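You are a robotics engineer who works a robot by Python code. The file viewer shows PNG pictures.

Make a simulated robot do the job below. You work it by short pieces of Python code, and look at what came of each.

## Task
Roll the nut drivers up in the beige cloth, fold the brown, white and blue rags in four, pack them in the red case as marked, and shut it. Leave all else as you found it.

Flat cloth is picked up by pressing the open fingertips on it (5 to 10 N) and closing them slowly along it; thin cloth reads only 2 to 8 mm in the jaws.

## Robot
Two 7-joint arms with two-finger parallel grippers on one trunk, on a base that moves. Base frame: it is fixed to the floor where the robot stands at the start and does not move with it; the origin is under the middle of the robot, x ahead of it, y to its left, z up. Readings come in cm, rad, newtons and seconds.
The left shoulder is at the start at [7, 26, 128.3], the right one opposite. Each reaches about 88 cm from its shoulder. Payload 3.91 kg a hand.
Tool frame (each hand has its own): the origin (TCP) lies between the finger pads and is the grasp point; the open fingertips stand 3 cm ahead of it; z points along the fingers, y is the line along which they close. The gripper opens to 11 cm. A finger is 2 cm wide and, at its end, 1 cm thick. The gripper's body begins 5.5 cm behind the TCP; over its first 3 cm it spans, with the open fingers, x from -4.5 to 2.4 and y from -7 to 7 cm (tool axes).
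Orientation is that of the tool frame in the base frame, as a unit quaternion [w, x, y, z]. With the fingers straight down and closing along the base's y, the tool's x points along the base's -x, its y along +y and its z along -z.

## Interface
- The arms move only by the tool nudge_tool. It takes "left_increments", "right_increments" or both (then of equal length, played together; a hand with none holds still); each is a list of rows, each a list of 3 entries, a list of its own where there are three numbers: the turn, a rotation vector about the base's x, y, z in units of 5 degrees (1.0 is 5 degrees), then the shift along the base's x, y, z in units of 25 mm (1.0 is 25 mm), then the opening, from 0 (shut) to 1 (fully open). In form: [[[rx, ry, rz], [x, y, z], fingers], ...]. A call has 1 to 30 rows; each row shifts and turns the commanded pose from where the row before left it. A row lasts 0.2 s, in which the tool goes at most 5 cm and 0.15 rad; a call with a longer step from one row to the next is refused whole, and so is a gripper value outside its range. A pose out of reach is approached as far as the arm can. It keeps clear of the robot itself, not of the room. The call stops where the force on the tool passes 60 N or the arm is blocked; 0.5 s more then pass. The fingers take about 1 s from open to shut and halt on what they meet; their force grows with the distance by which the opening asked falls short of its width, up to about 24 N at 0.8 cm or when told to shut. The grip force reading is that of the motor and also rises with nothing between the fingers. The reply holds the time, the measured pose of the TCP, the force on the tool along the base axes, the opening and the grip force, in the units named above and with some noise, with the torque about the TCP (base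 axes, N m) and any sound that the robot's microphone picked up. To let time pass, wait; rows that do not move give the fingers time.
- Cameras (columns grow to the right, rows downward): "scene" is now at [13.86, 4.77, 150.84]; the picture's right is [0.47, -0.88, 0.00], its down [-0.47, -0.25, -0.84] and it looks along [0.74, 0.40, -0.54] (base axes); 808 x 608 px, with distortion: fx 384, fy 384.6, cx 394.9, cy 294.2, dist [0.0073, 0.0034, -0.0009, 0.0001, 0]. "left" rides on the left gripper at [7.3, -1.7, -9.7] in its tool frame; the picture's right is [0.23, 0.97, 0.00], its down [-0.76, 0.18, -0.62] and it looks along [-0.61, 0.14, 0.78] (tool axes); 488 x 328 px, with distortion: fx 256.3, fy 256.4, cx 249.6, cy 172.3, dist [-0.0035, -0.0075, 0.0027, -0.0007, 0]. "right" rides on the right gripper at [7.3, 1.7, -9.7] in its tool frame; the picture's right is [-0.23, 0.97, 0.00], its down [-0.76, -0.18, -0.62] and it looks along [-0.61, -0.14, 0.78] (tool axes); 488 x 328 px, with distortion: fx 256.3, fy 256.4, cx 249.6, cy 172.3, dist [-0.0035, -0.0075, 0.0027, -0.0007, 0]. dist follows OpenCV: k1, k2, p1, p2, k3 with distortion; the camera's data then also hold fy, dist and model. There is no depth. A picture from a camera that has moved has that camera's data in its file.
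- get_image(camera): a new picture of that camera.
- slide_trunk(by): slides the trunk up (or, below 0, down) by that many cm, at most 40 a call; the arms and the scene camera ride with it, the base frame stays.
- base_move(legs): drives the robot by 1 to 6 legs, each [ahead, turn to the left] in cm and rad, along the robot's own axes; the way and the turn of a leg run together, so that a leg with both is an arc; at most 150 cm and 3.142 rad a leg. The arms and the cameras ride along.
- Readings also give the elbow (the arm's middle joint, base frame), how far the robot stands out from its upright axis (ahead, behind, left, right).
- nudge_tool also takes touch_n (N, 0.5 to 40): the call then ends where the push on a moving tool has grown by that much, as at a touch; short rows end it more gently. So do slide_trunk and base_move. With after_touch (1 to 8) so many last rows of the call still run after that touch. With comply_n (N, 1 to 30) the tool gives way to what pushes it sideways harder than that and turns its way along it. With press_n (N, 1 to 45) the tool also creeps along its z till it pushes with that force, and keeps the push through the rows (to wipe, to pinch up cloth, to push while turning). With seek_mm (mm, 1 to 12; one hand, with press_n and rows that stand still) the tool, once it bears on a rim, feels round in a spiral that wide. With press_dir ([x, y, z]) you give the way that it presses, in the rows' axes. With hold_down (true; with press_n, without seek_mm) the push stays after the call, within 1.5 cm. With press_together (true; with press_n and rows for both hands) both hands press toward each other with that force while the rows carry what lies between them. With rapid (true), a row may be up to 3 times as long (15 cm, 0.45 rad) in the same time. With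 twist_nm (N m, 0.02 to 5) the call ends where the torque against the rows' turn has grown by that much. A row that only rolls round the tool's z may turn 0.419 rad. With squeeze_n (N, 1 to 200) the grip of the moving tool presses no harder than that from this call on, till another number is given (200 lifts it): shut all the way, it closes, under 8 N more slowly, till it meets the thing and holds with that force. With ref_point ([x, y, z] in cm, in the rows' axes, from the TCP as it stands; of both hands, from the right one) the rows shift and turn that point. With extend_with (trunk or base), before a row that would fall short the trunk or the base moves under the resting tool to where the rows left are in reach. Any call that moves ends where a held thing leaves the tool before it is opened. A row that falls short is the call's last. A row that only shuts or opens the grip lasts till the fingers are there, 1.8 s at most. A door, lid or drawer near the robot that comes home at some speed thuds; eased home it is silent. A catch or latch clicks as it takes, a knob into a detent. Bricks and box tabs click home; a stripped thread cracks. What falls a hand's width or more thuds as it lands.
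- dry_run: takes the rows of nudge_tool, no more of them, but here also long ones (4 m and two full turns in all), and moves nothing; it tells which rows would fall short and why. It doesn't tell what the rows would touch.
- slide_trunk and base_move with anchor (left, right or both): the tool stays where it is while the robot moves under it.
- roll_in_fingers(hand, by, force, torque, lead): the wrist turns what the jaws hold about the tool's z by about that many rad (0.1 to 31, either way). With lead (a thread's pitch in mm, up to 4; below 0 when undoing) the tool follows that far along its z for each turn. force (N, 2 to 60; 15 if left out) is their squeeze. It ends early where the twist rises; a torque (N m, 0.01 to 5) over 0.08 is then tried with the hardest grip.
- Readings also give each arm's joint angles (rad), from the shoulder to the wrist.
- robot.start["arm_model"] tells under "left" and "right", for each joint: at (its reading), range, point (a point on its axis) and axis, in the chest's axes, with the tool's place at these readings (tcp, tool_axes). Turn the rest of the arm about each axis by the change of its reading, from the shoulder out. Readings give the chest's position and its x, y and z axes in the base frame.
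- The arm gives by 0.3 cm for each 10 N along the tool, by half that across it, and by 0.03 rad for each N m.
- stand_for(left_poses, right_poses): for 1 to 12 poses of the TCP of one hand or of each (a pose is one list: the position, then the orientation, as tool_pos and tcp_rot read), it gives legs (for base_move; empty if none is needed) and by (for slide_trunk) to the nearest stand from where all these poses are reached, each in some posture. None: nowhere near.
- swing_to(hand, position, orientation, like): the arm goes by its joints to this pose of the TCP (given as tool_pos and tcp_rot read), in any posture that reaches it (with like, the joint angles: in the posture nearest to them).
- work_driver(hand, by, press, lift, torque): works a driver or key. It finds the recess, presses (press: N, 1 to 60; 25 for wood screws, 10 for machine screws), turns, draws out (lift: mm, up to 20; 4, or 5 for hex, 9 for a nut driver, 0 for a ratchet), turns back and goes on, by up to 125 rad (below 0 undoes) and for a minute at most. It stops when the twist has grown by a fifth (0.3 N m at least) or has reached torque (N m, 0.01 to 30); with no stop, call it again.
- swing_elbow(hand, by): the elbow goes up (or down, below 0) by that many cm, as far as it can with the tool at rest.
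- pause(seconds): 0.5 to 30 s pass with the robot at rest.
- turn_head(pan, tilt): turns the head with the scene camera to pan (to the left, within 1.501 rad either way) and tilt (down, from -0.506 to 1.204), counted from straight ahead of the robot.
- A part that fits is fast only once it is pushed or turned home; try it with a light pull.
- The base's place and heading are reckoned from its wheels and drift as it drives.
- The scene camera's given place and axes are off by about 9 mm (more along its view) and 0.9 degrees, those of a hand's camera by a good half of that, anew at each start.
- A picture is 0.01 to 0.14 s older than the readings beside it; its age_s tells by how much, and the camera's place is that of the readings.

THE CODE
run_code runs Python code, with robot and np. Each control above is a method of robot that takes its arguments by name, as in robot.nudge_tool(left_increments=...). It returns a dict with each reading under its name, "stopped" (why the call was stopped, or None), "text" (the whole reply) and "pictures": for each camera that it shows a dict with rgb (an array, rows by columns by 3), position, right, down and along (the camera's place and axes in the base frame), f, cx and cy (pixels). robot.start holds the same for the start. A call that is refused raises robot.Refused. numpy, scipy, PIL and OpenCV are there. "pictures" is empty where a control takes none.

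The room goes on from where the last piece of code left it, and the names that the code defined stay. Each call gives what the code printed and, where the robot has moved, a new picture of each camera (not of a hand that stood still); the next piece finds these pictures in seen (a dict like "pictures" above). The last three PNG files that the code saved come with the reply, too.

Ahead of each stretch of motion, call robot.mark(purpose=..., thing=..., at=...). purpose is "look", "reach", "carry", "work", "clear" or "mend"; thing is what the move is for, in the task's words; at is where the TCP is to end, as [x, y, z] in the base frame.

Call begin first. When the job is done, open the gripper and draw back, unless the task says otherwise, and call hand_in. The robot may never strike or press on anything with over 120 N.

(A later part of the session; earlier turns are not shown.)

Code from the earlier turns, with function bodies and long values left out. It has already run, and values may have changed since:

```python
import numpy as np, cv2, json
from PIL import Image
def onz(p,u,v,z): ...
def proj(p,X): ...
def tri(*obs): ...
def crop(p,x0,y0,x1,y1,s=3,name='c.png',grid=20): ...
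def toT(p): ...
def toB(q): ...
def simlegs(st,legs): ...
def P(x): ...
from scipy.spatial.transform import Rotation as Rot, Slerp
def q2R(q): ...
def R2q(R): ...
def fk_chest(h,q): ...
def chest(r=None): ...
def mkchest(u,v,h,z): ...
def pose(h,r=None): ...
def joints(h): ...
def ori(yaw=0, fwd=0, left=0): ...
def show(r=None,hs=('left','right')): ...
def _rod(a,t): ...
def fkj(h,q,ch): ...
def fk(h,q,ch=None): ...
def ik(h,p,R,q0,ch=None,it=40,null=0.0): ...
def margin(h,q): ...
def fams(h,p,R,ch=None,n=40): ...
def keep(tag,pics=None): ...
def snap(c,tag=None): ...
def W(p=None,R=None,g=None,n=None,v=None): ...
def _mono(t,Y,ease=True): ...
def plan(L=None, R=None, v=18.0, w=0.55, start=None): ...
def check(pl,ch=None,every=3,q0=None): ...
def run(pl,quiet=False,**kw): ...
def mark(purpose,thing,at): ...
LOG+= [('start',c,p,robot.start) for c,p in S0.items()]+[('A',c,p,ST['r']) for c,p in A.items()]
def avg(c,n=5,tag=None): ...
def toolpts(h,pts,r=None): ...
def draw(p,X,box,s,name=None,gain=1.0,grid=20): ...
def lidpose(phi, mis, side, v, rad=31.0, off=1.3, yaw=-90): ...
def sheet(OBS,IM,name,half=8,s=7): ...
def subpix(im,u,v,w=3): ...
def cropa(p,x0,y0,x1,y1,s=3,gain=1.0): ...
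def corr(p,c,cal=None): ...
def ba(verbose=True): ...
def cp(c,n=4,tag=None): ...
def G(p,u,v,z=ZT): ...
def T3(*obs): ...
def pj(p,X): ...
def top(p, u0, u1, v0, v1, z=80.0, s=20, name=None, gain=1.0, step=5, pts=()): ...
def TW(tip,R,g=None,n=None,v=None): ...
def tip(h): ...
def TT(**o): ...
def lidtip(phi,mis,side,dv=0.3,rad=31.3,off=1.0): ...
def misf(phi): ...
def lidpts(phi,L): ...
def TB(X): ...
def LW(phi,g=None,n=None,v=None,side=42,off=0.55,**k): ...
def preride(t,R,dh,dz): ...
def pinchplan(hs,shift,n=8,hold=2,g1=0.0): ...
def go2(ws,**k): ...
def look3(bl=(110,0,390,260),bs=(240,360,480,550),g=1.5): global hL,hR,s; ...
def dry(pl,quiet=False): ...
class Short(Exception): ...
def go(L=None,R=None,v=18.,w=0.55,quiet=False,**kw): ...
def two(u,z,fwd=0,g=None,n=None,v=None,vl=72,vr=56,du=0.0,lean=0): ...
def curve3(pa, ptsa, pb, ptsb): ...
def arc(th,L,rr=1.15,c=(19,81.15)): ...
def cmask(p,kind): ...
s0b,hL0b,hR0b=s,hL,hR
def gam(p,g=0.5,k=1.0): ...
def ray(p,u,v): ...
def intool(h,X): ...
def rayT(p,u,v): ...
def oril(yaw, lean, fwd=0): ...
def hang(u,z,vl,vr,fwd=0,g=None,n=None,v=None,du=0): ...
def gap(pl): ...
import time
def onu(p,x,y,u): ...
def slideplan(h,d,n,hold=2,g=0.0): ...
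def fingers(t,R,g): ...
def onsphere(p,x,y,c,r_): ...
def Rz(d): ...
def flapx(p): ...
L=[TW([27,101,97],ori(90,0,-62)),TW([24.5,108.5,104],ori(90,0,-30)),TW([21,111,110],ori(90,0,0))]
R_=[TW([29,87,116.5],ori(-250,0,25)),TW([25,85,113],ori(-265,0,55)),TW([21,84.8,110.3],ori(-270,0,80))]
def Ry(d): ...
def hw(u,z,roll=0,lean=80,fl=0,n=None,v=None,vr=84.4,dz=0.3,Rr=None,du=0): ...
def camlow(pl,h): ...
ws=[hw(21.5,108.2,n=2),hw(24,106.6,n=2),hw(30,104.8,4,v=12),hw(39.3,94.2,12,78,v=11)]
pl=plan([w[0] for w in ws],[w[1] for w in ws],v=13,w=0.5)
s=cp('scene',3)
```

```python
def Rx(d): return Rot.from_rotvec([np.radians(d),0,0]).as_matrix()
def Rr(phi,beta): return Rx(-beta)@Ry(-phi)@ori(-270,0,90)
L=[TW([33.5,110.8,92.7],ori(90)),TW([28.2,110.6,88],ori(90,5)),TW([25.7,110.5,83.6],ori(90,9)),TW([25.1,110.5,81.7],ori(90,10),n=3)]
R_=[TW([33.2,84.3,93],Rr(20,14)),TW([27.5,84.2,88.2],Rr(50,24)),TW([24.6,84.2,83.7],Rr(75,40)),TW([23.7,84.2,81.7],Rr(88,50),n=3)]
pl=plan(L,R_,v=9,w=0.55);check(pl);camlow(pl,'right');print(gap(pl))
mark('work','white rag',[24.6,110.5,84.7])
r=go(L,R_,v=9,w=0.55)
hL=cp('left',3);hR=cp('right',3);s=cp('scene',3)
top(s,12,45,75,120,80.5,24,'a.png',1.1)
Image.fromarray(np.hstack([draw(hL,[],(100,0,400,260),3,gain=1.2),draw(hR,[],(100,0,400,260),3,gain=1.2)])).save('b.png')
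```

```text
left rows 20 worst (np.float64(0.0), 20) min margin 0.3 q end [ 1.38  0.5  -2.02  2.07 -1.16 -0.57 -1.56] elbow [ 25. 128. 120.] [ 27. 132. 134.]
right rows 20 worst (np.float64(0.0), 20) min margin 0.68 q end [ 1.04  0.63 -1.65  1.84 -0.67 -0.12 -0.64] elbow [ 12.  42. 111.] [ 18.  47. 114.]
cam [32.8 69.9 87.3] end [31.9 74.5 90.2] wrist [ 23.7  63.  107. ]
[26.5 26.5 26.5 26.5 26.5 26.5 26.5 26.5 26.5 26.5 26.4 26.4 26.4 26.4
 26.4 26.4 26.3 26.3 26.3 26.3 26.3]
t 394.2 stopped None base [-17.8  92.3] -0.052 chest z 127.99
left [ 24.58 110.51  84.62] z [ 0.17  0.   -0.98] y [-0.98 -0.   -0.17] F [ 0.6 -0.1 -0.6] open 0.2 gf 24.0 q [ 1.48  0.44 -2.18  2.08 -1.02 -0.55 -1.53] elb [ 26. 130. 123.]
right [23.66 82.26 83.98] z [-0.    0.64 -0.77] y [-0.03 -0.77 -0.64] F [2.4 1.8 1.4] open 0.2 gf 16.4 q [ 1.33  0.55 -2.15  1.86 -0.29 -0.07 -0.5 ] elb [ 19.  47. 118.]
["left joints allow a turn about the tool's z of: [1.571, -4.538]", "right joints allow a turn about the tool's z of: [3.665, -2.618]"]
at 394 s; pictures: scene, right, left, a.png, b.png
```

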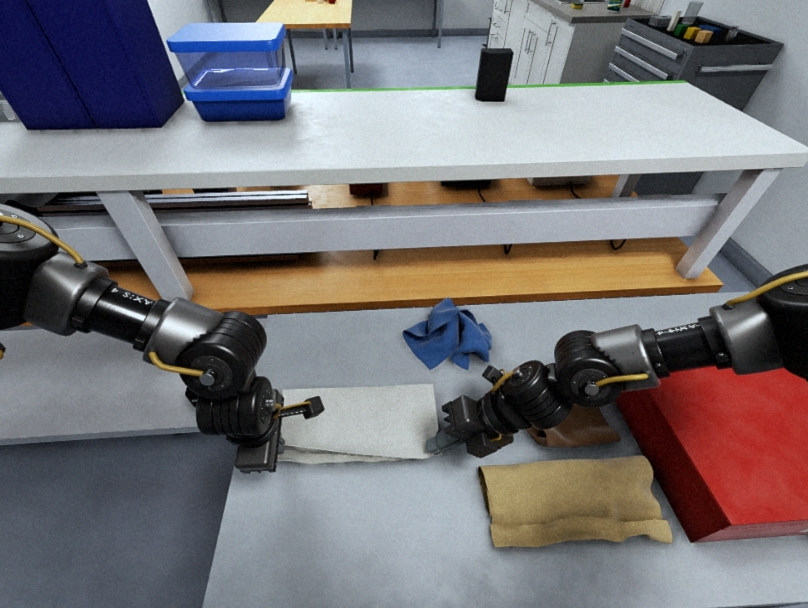

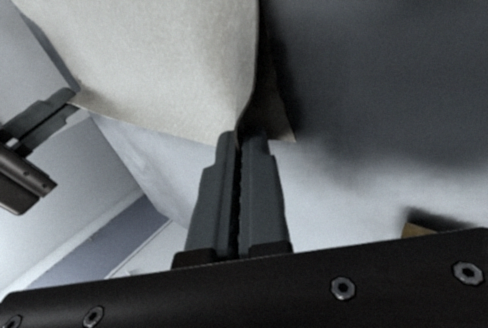

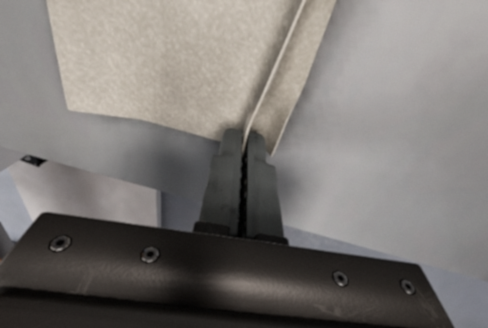

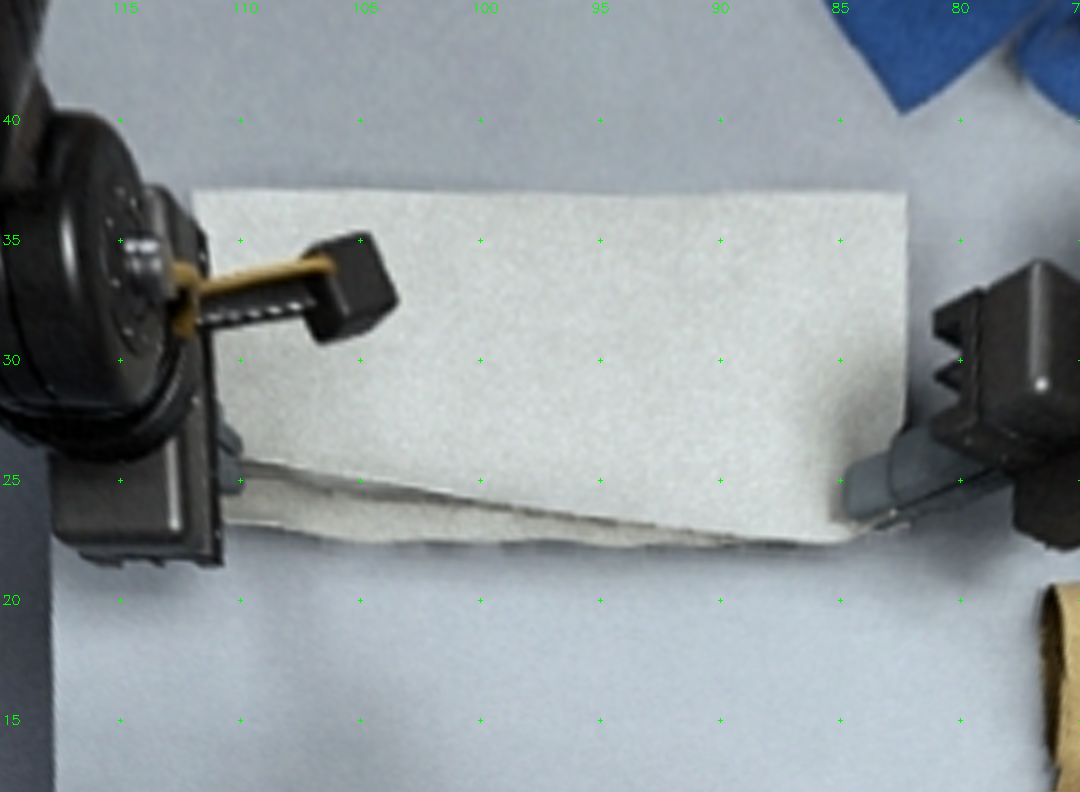

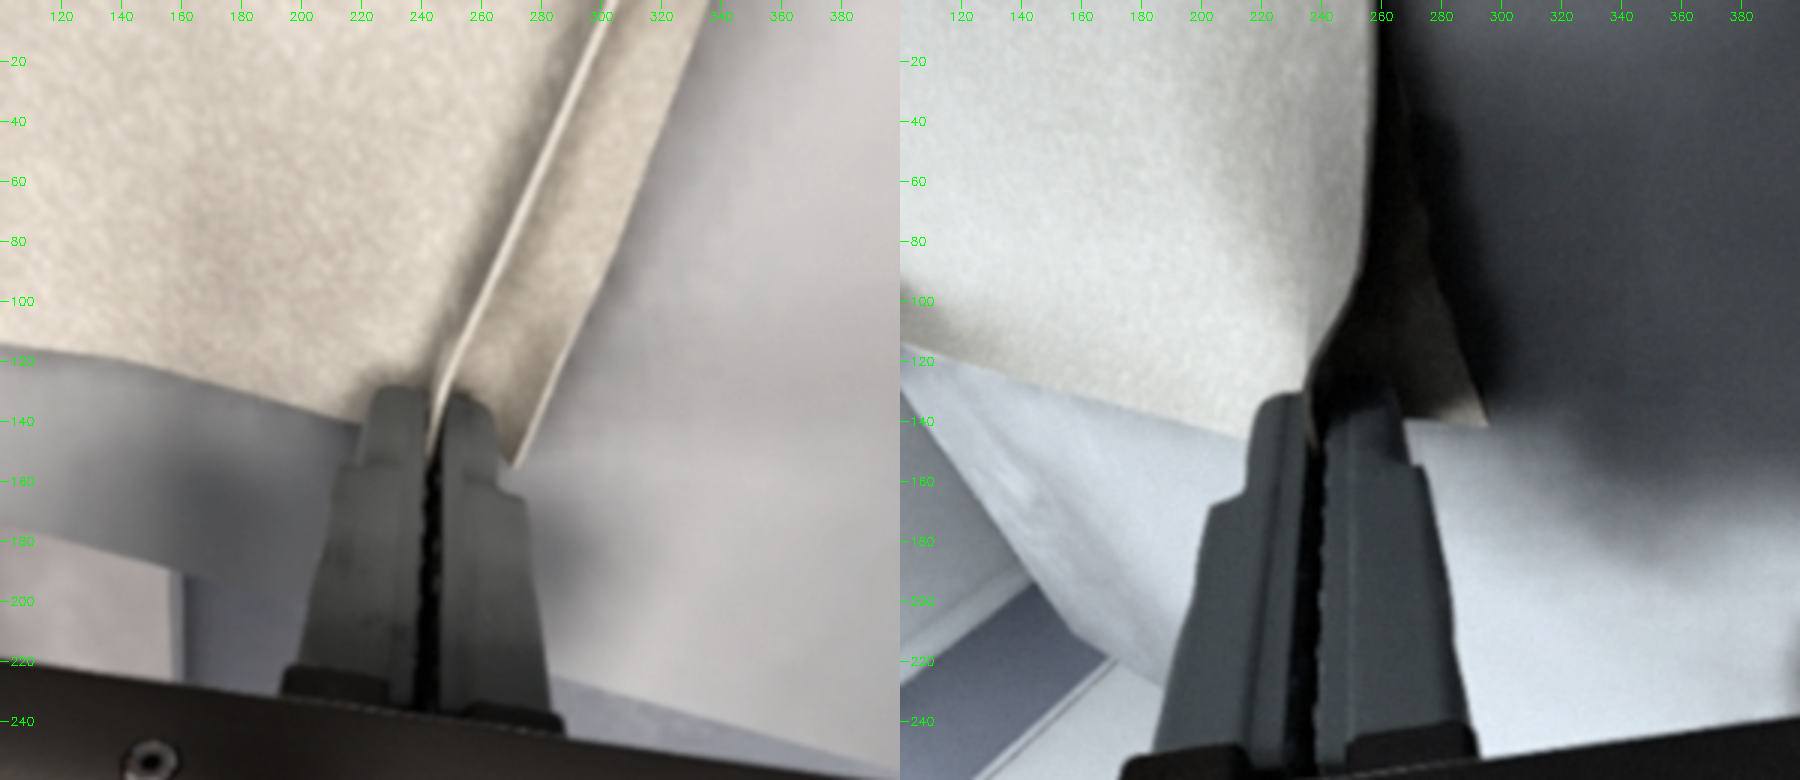

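```python
mark('clear','white rag',[25,116,98])
L=[TW([25.0,110.5,82.0],ori(90,10,0),3.6,n=4),TW([24.5,110.9,86],ori(90,8,0),4.5),TW([25,116,95],ori(100,0,-8),4.5)]
R_=[TW([23.7,83.6,82.4],Rr(88,50),2.0,n=4),TW([23.8,81.3,85],Rr(89,52),2.6),TW([29,86,90],ori(-180,0,18),6)]
r=go(L,R_,v=14,w=0.6)
hL=cp('left',3);hR=cp('right',3);s=cp('scene',4)
top(s,12,45,75,120,80.5,24,'a.png',1.1)
```

```text
t 397.5 stopped None base [-17.8  92.3] -0.052 chest z 127.97
left [ 24.96 116.61  97.92] z [-0.   -0.14 -0.99] y [-0.99 -0.17  0.03] F [ 0.7 -0.4 -0.3] open 4.44 gf 0.0 q [ 1.8   0.79 -2.08  2.23 -1.06 -0.05 -1.55] elb [ 20. 141. 133.]
right [28.94 85.15 92.8 ] z [ 0.    0.31 -0.95] y [-0.   -0.95 -0.31] F [1.4 1.2 0.8] open 6.01 gf 0.1 q [ 1.66  0.26 -2.1   1.84 -0.74 -0.02 -0.09] elb [ 25.  57. 130.]
["left joints allow a turn about the tool's z of: [1.396, -4.538]", "right joints allow a turn about the tool's z of: [3.142, -2.967]"]
at 398 s; pictures: scene, right, left, a.png
```

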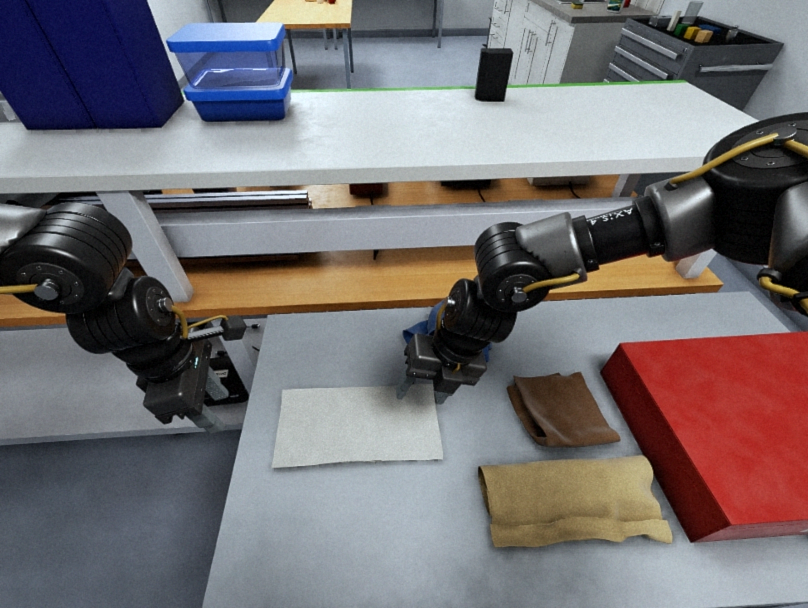

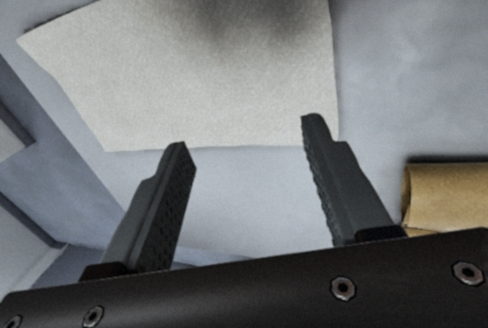

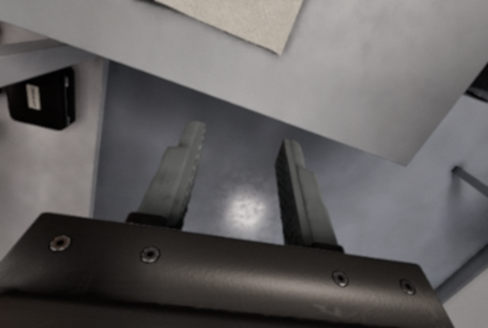

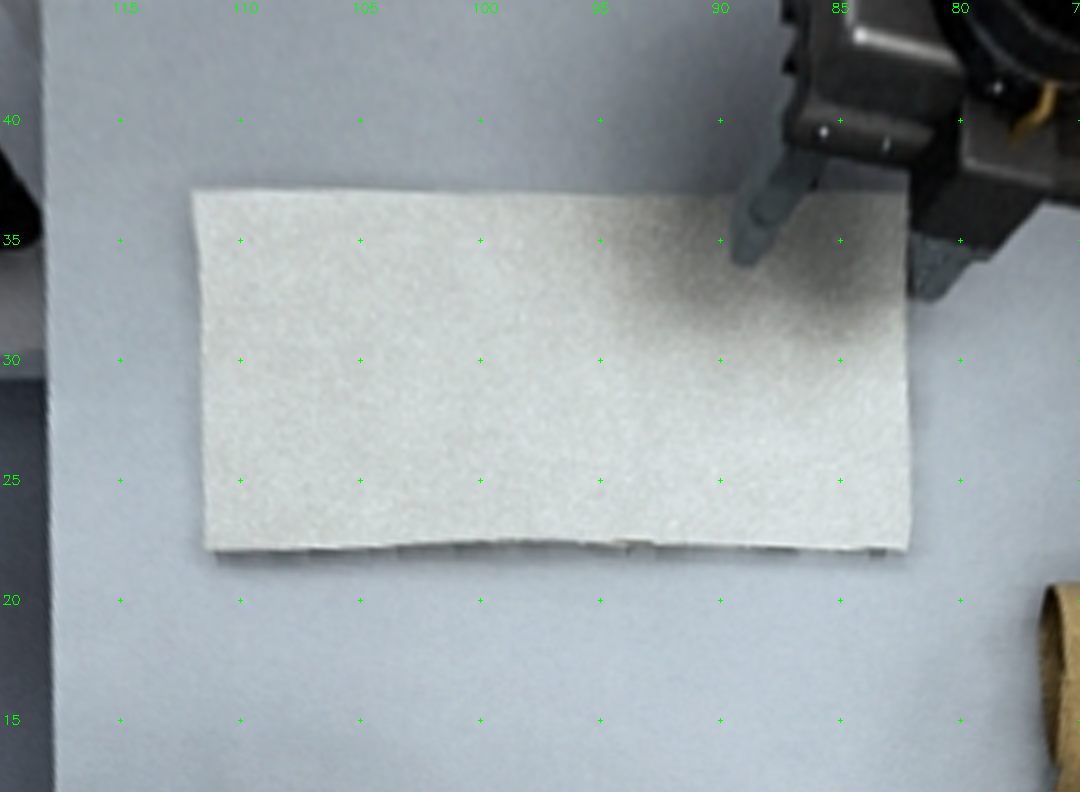

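```python
print([k for k in LOG][-12:] if isinstance(LOG,dict) else (type(LOG),len(LOG)))
draw(gam(s0b,0.65,1.2),[],(395,285,505,380),11,'a.png',grid=10)
draw(gam(hR0b,0.65,1.2),[],(0,50,160,200),7,'b.png',grid=10)
```

```text
(<class 'list'>, 50)
at 398 s; pictures: a.png, b.png
```

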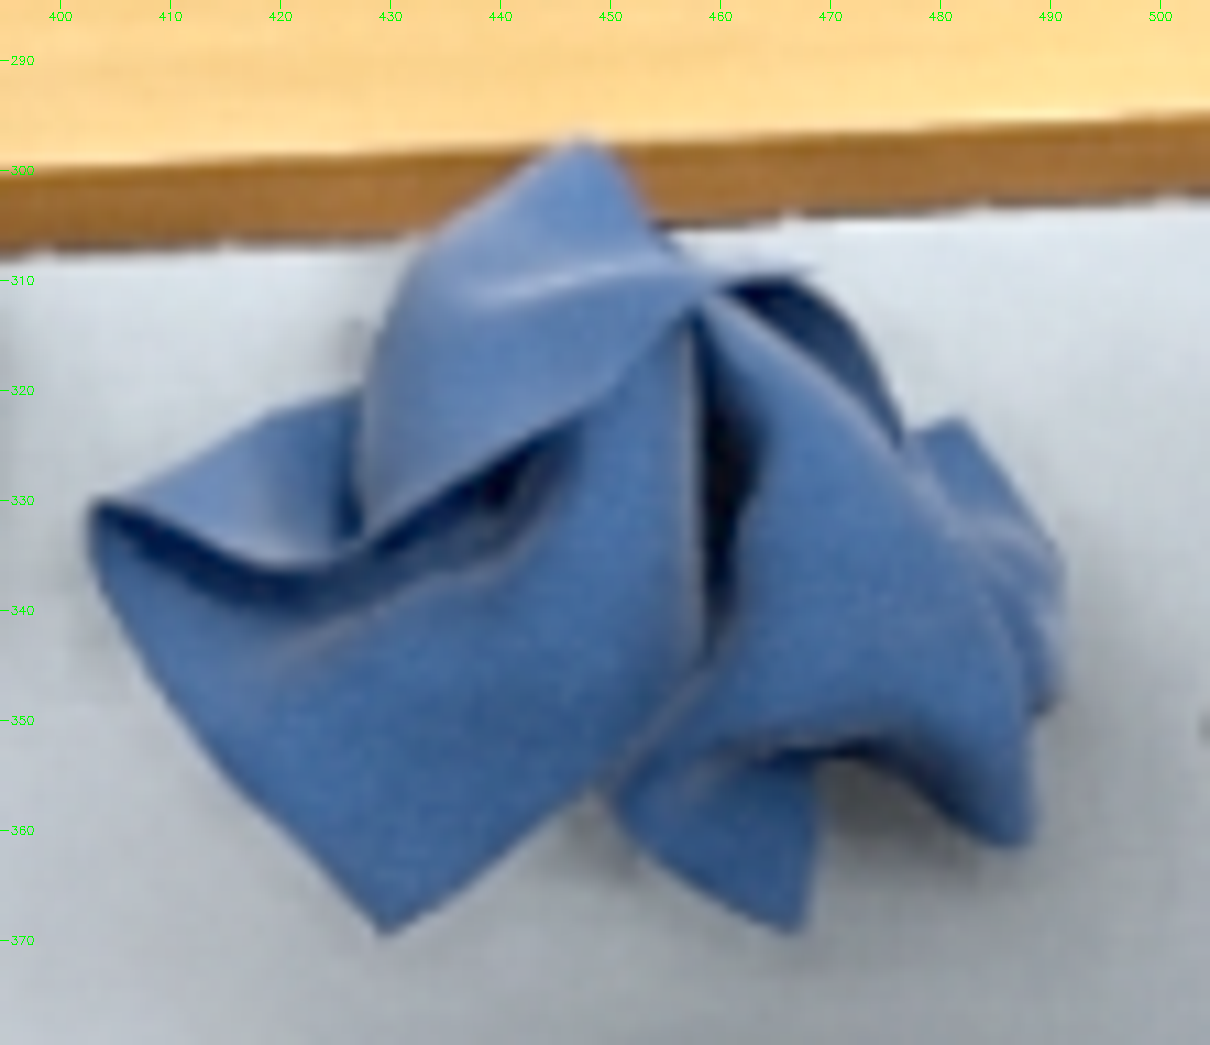

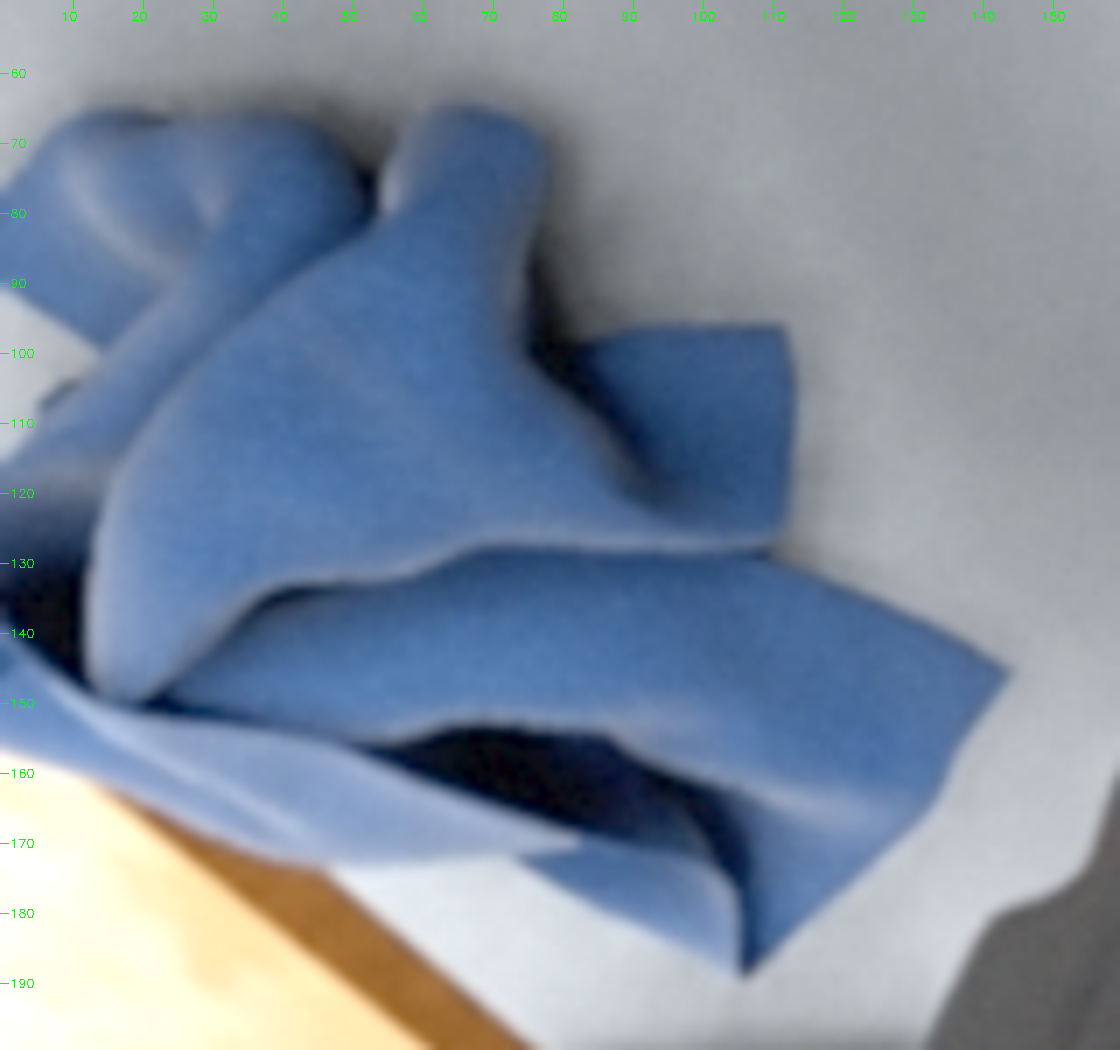

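```python
mark('reach','white rag',[32.8,96.9,83.4])
R_=[TW([32.6,95.5,85.5],ori(-180,0,3),6.6),TW([32.8,96.9,80.7],ori(-180),6.6,n=4)]
r=go(None,R_,v=14,w=0.6,quiet=True)
r=run(pinchplan(['right'],{'right':[0,0,0]},n=10,hold=2),press_n=7)
hR=cp('right',2);s=cp('scene',3)
top(s,15,42,78,116,80.5,26,'a.png',1.1)
```

```text
t 410.4 stopped None base [-17.8  92.3] -0.052 chest z 128.03
right [32.87 96.8  83.2 ] z [ 0. -0. -1.] y [-0. -1.  0.] F [-0.2 -0.6  7.2] open 0.68 gf 2.9 q [ 1.42 -0.32 -2.15  1.03 -1.04  0.14 -0.2 ] elb [ 23.  78. 121.]
["right joints allow a turn about the tool's z of: [3.665, -2.967]"]
at 410 s; pictures: scene, right, a.png
```

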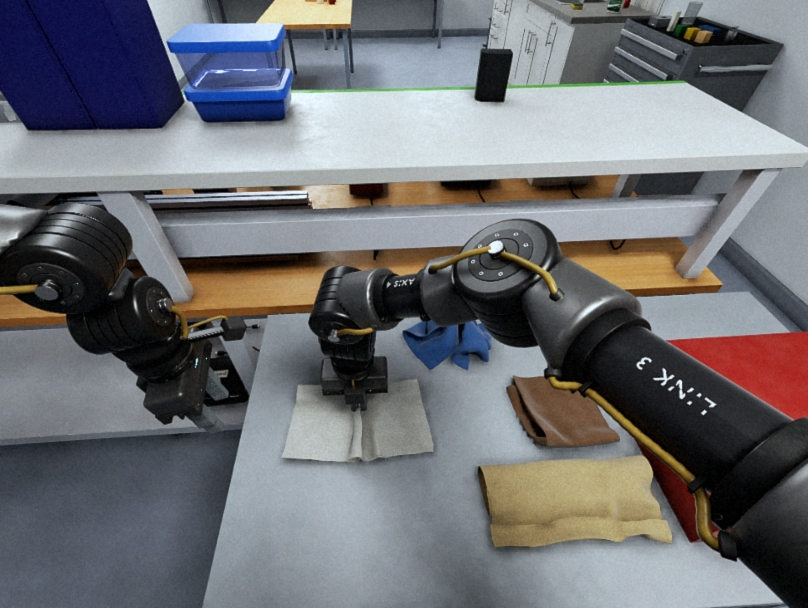

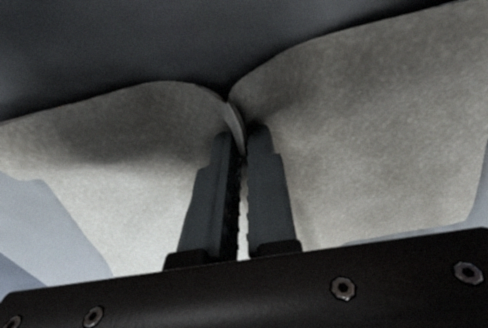

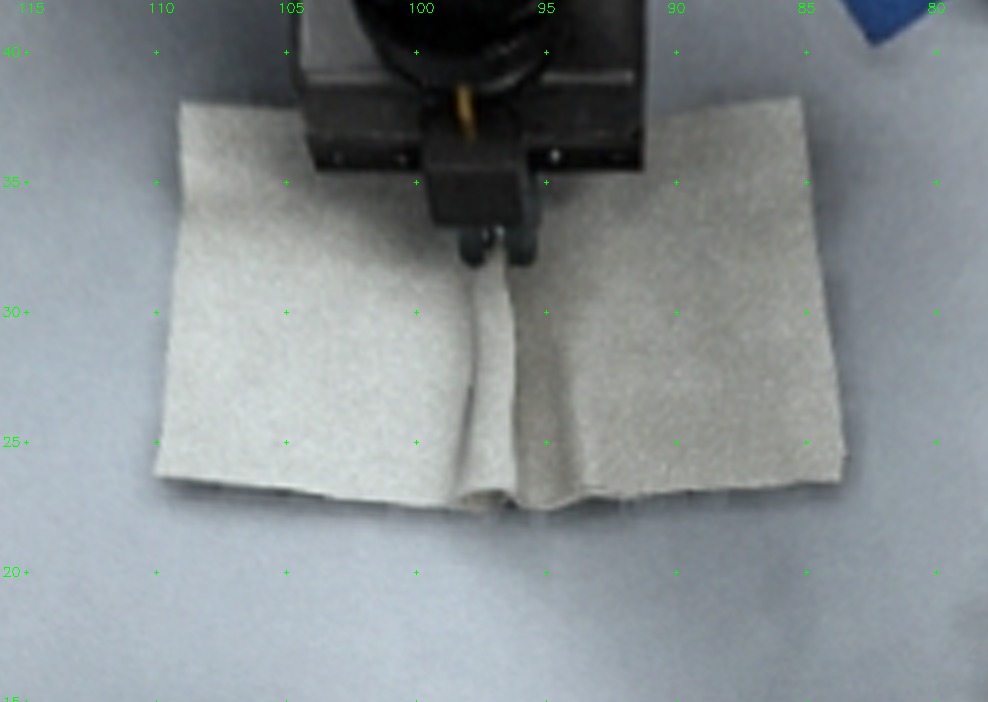

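```python
mark('work','white rag',[32.8,90,99])
r=run(plan(None,[W(g=0,n=3),TW([32.8,96.9,81.5],ori(-180),0,n=2)]))
if not r['stopped'] and r['right_opening']>0.1:
    r=go(None,[TW([32.8,96.8,88],ori(-180)),TW([32.8,95,94],ori(-180)),TW([32.8,92,96],ori(-180))],v=12,w=0.5)
hL=cp('left',1);hR=cp('right',1);s=cp('scene',2)
draw(s,[],(320,300,460,450),6,'a.png',1.2,10)
draw(hR,[],(100,0,400,260),3,'b.png',1.3)
```

```text
t 412.3 stopped None base [-17.8  92.3] -0.052 chest z 128.03
right [32.74 96.9  84.26] z [-0.01 -0.   -1.  ] y [-0. -1.  0.] F [ 0.6  0.5 -0.2] open 0.4 gf 24.0 q [ 1.44 -0.31 -2.13  1.05 -1.05  0.14 -0.19] elb [ 23.  78. 122.]
["right joints allow a turn about the tool's z of: [3.491, -2.967]"]
t 414.3 stopped None base [-17.8  92.3] -0.052 chest z 128.03
right [32.82 92.02 99.02] z [ 0. -0. -1.] y [-0. -1.  0.] F [ 0.7  0.6 -0.3] open 0.4 gf 23.9 q [ 1.72 -0.1  -1.91  1.46 -1.23  0.18 -0.06] elb [ 25.  70. 133.]
["right joints allow a turn about the tool's z of: [3.142, -3.316]"]
at 415 s; pictures: scene, right, a.png, b.png
```

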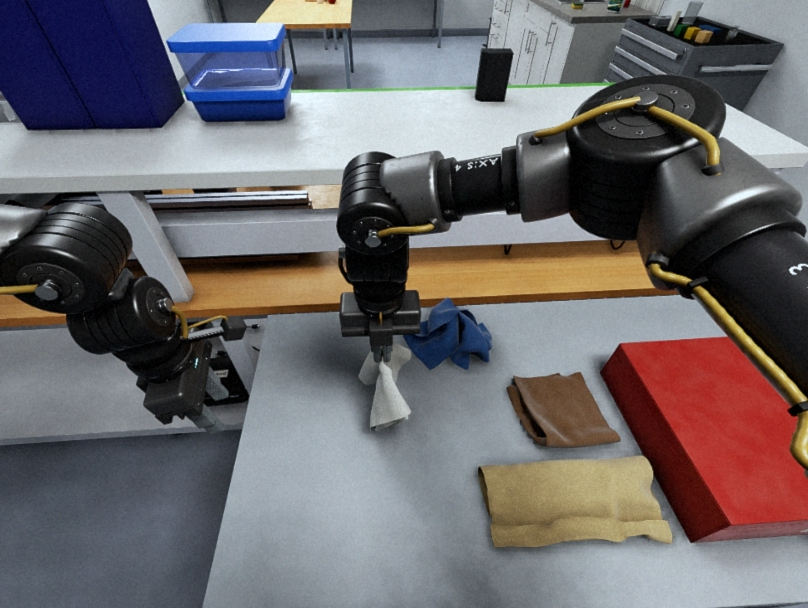

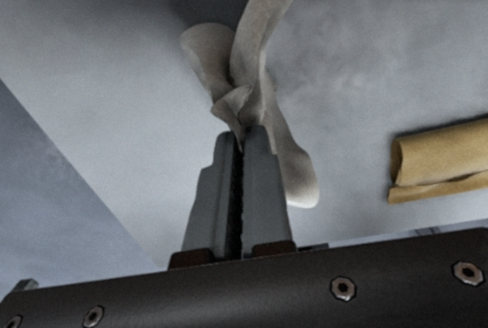

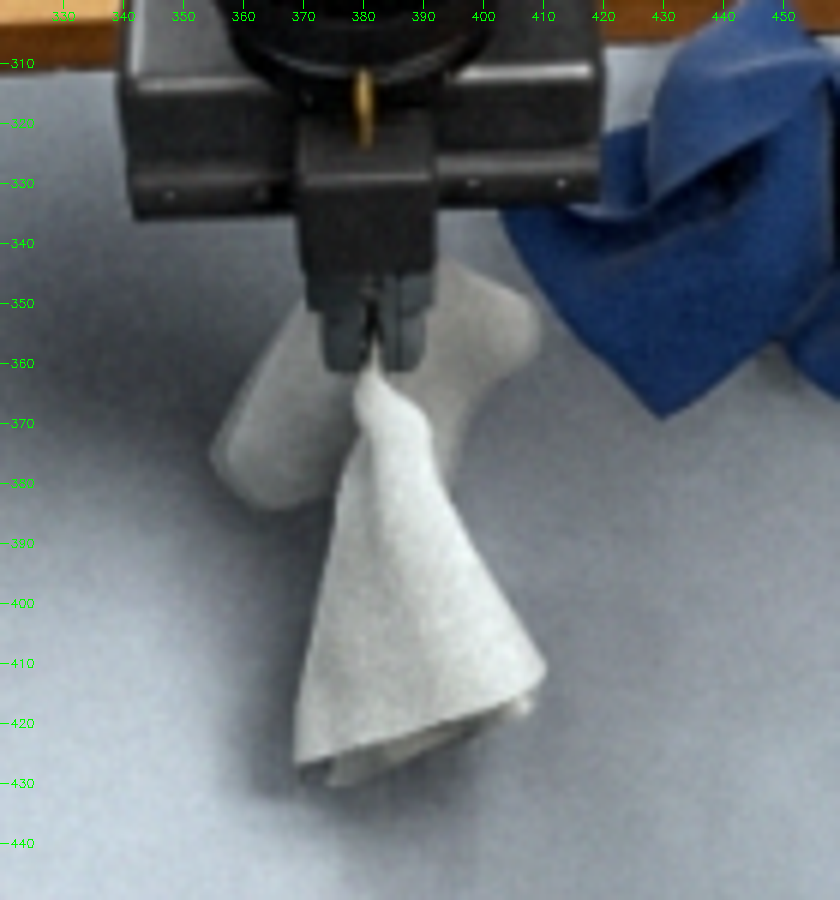

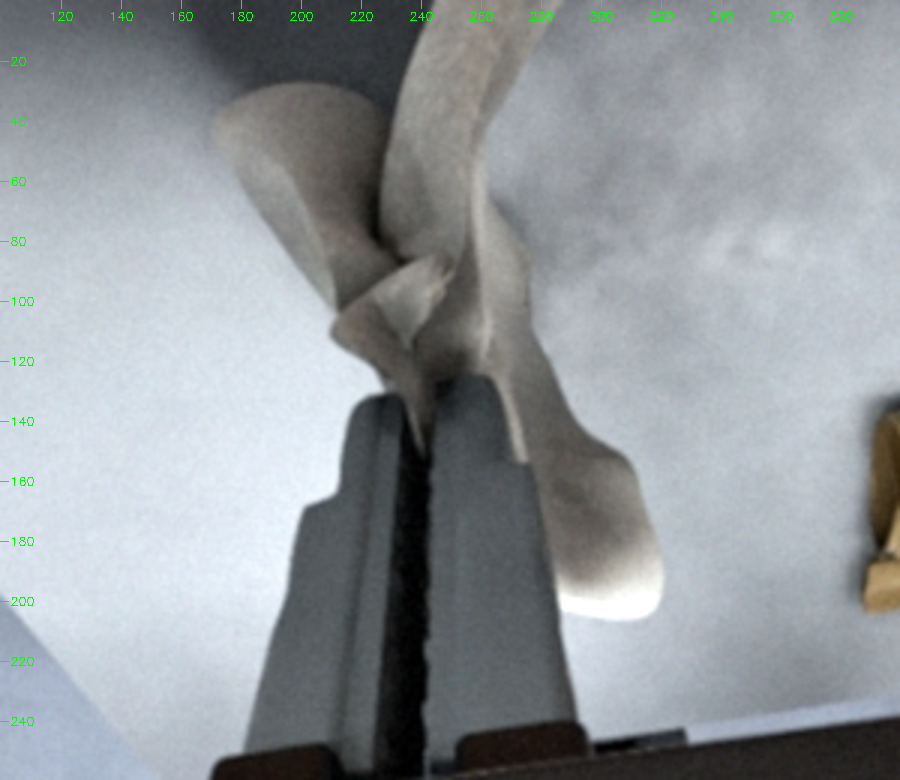

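```python
mark('mend','white rag',[32.8,106,101])
R_=[TW([32.8,91,98],ori(-225,0,12)),TW([32.8,90,99],ori(-270,0,30))]
L=[TW([29,112,97],ori(95,0,-28),7),TW([32.8,106.5,98.5],ori(90,0,-48),8)]
pl=plan(L,R_,v=12,w=0.55);check(pl)
r=go(L,R_,v=12,w=0.55)
time.sleep(1.0)
hL=cp('left',2);hR=cp('right',1);s=cp('scene',3)
draw(s,[],(290,290,430,430),7,'a.png',1.2,10)
Image.fromarray(np.hstack([draw(hL,[],(120,0,380,240),3,gain=1.3),draw(hR,[],(120,0,380,240),3,gain=1.3)])).save('b.png')
```

```text
left rows 16 worst (np.float64(0.0), 16) min margin 0.29 q end [ 1.34  0.94 -1.56  1.89 -0.75  0.28 -2.12] elbow [ 16. 142. 122.] [ 20. 146. 132.]
right rows 16 worst (np.float64(0.0), 16) min margin 0.26 q end [ 1.55  0.36 -1.67  1.76 -0.96  0.09  1.35] elbow [ 24.  53. 127.] [ 26.  71. 133.]
t 419.1 stopped None base [-17.8  92.3] -0.052 chest z 127.93
left [ 32.81 108.57 100.6 ] z [ 0.   -0.74 -0.67] y [-1. -0. -0.] F [-0.2 -0.6 -0.7] open 8.07 gf 0.1 q [ 1.56  0.92 -1.9   1.91 -0.52  0.31 -2.04] elb [ 17. 145. 127.]
right [ 32.82  88.45 101.58] z [ 0.    0.5  -0.87] y [-1. -0. -0.] F [1.9 1.5 0.9] open 0.37 gf 23.8 q [ 1.46  0.37 -1.51  1.74 -1.1   0.04  1.31] elb [ 24.  53. 124.]
["left joints allow a turn about the tool's z of: [1.047, -5.061]", "right joints allow a turn about the tool's z of: [1.745, -4.538]"]
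at 419 s; pictures: scene, right, left, a.png, b.png
```

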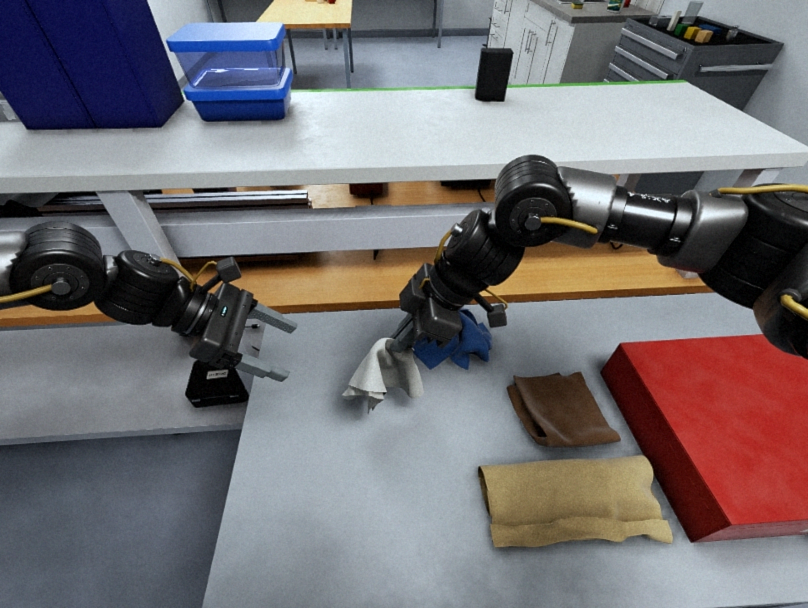

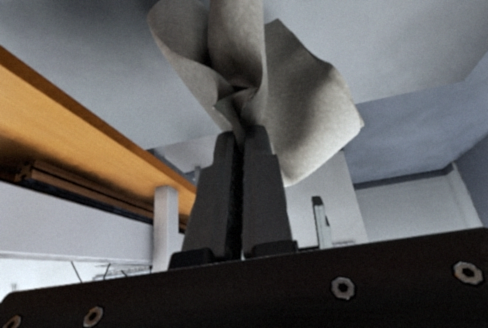

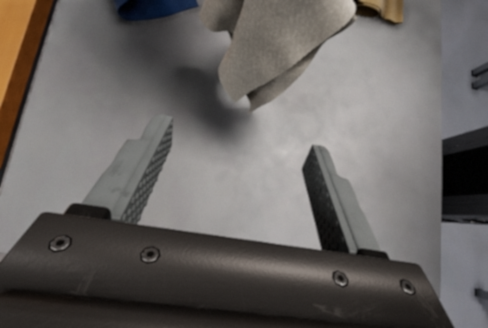

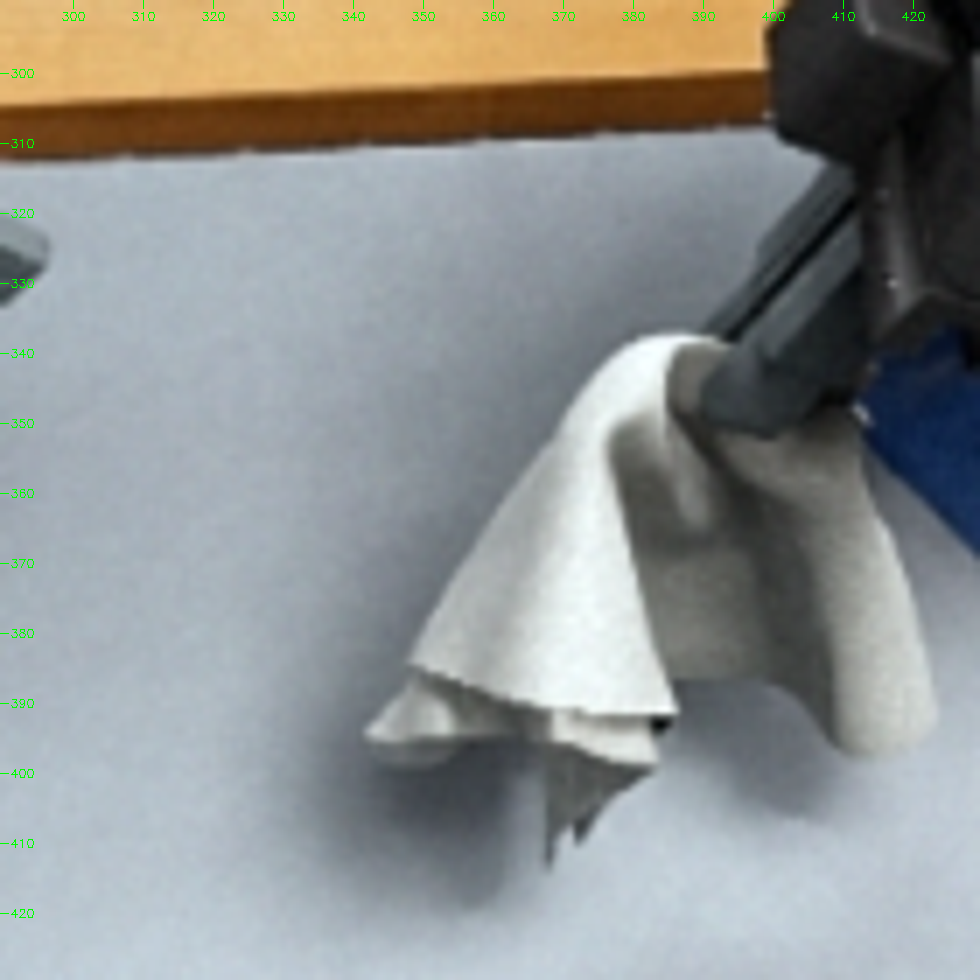

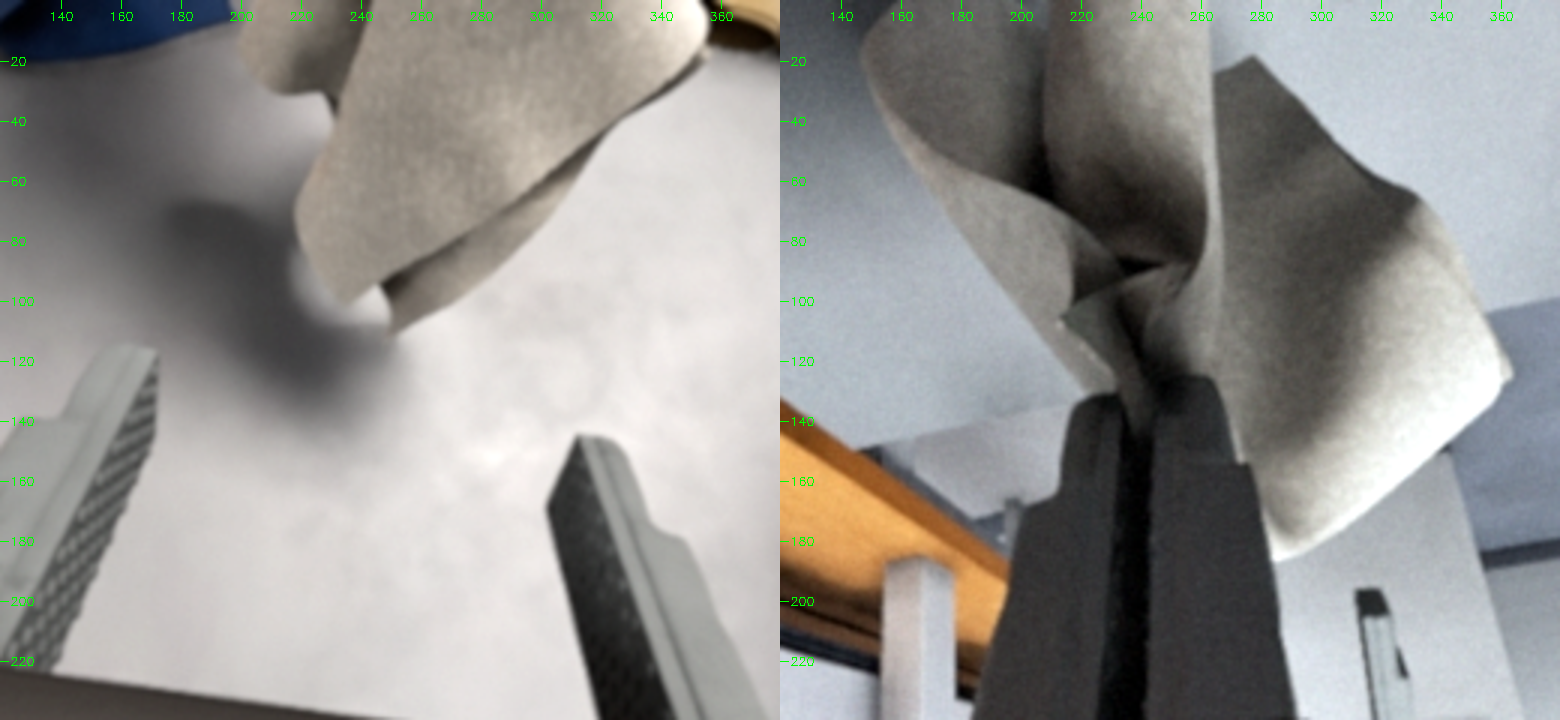

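```python
hL=cp('left',8);hR=cp('right',8);s=cp('scene',10)
draw(s,[],(335,330,430,420),12,'a.png',1.25,5*2)
draw(hL,[],(185,0,370,125),7,'b.png',1.3,10)
draw(gam(hR,0.8,1.3),[],(140,0,380,200),5,'c.png',grid=10)
```

```text
at 419 s; pictures: a.png, b.png, c.png
```

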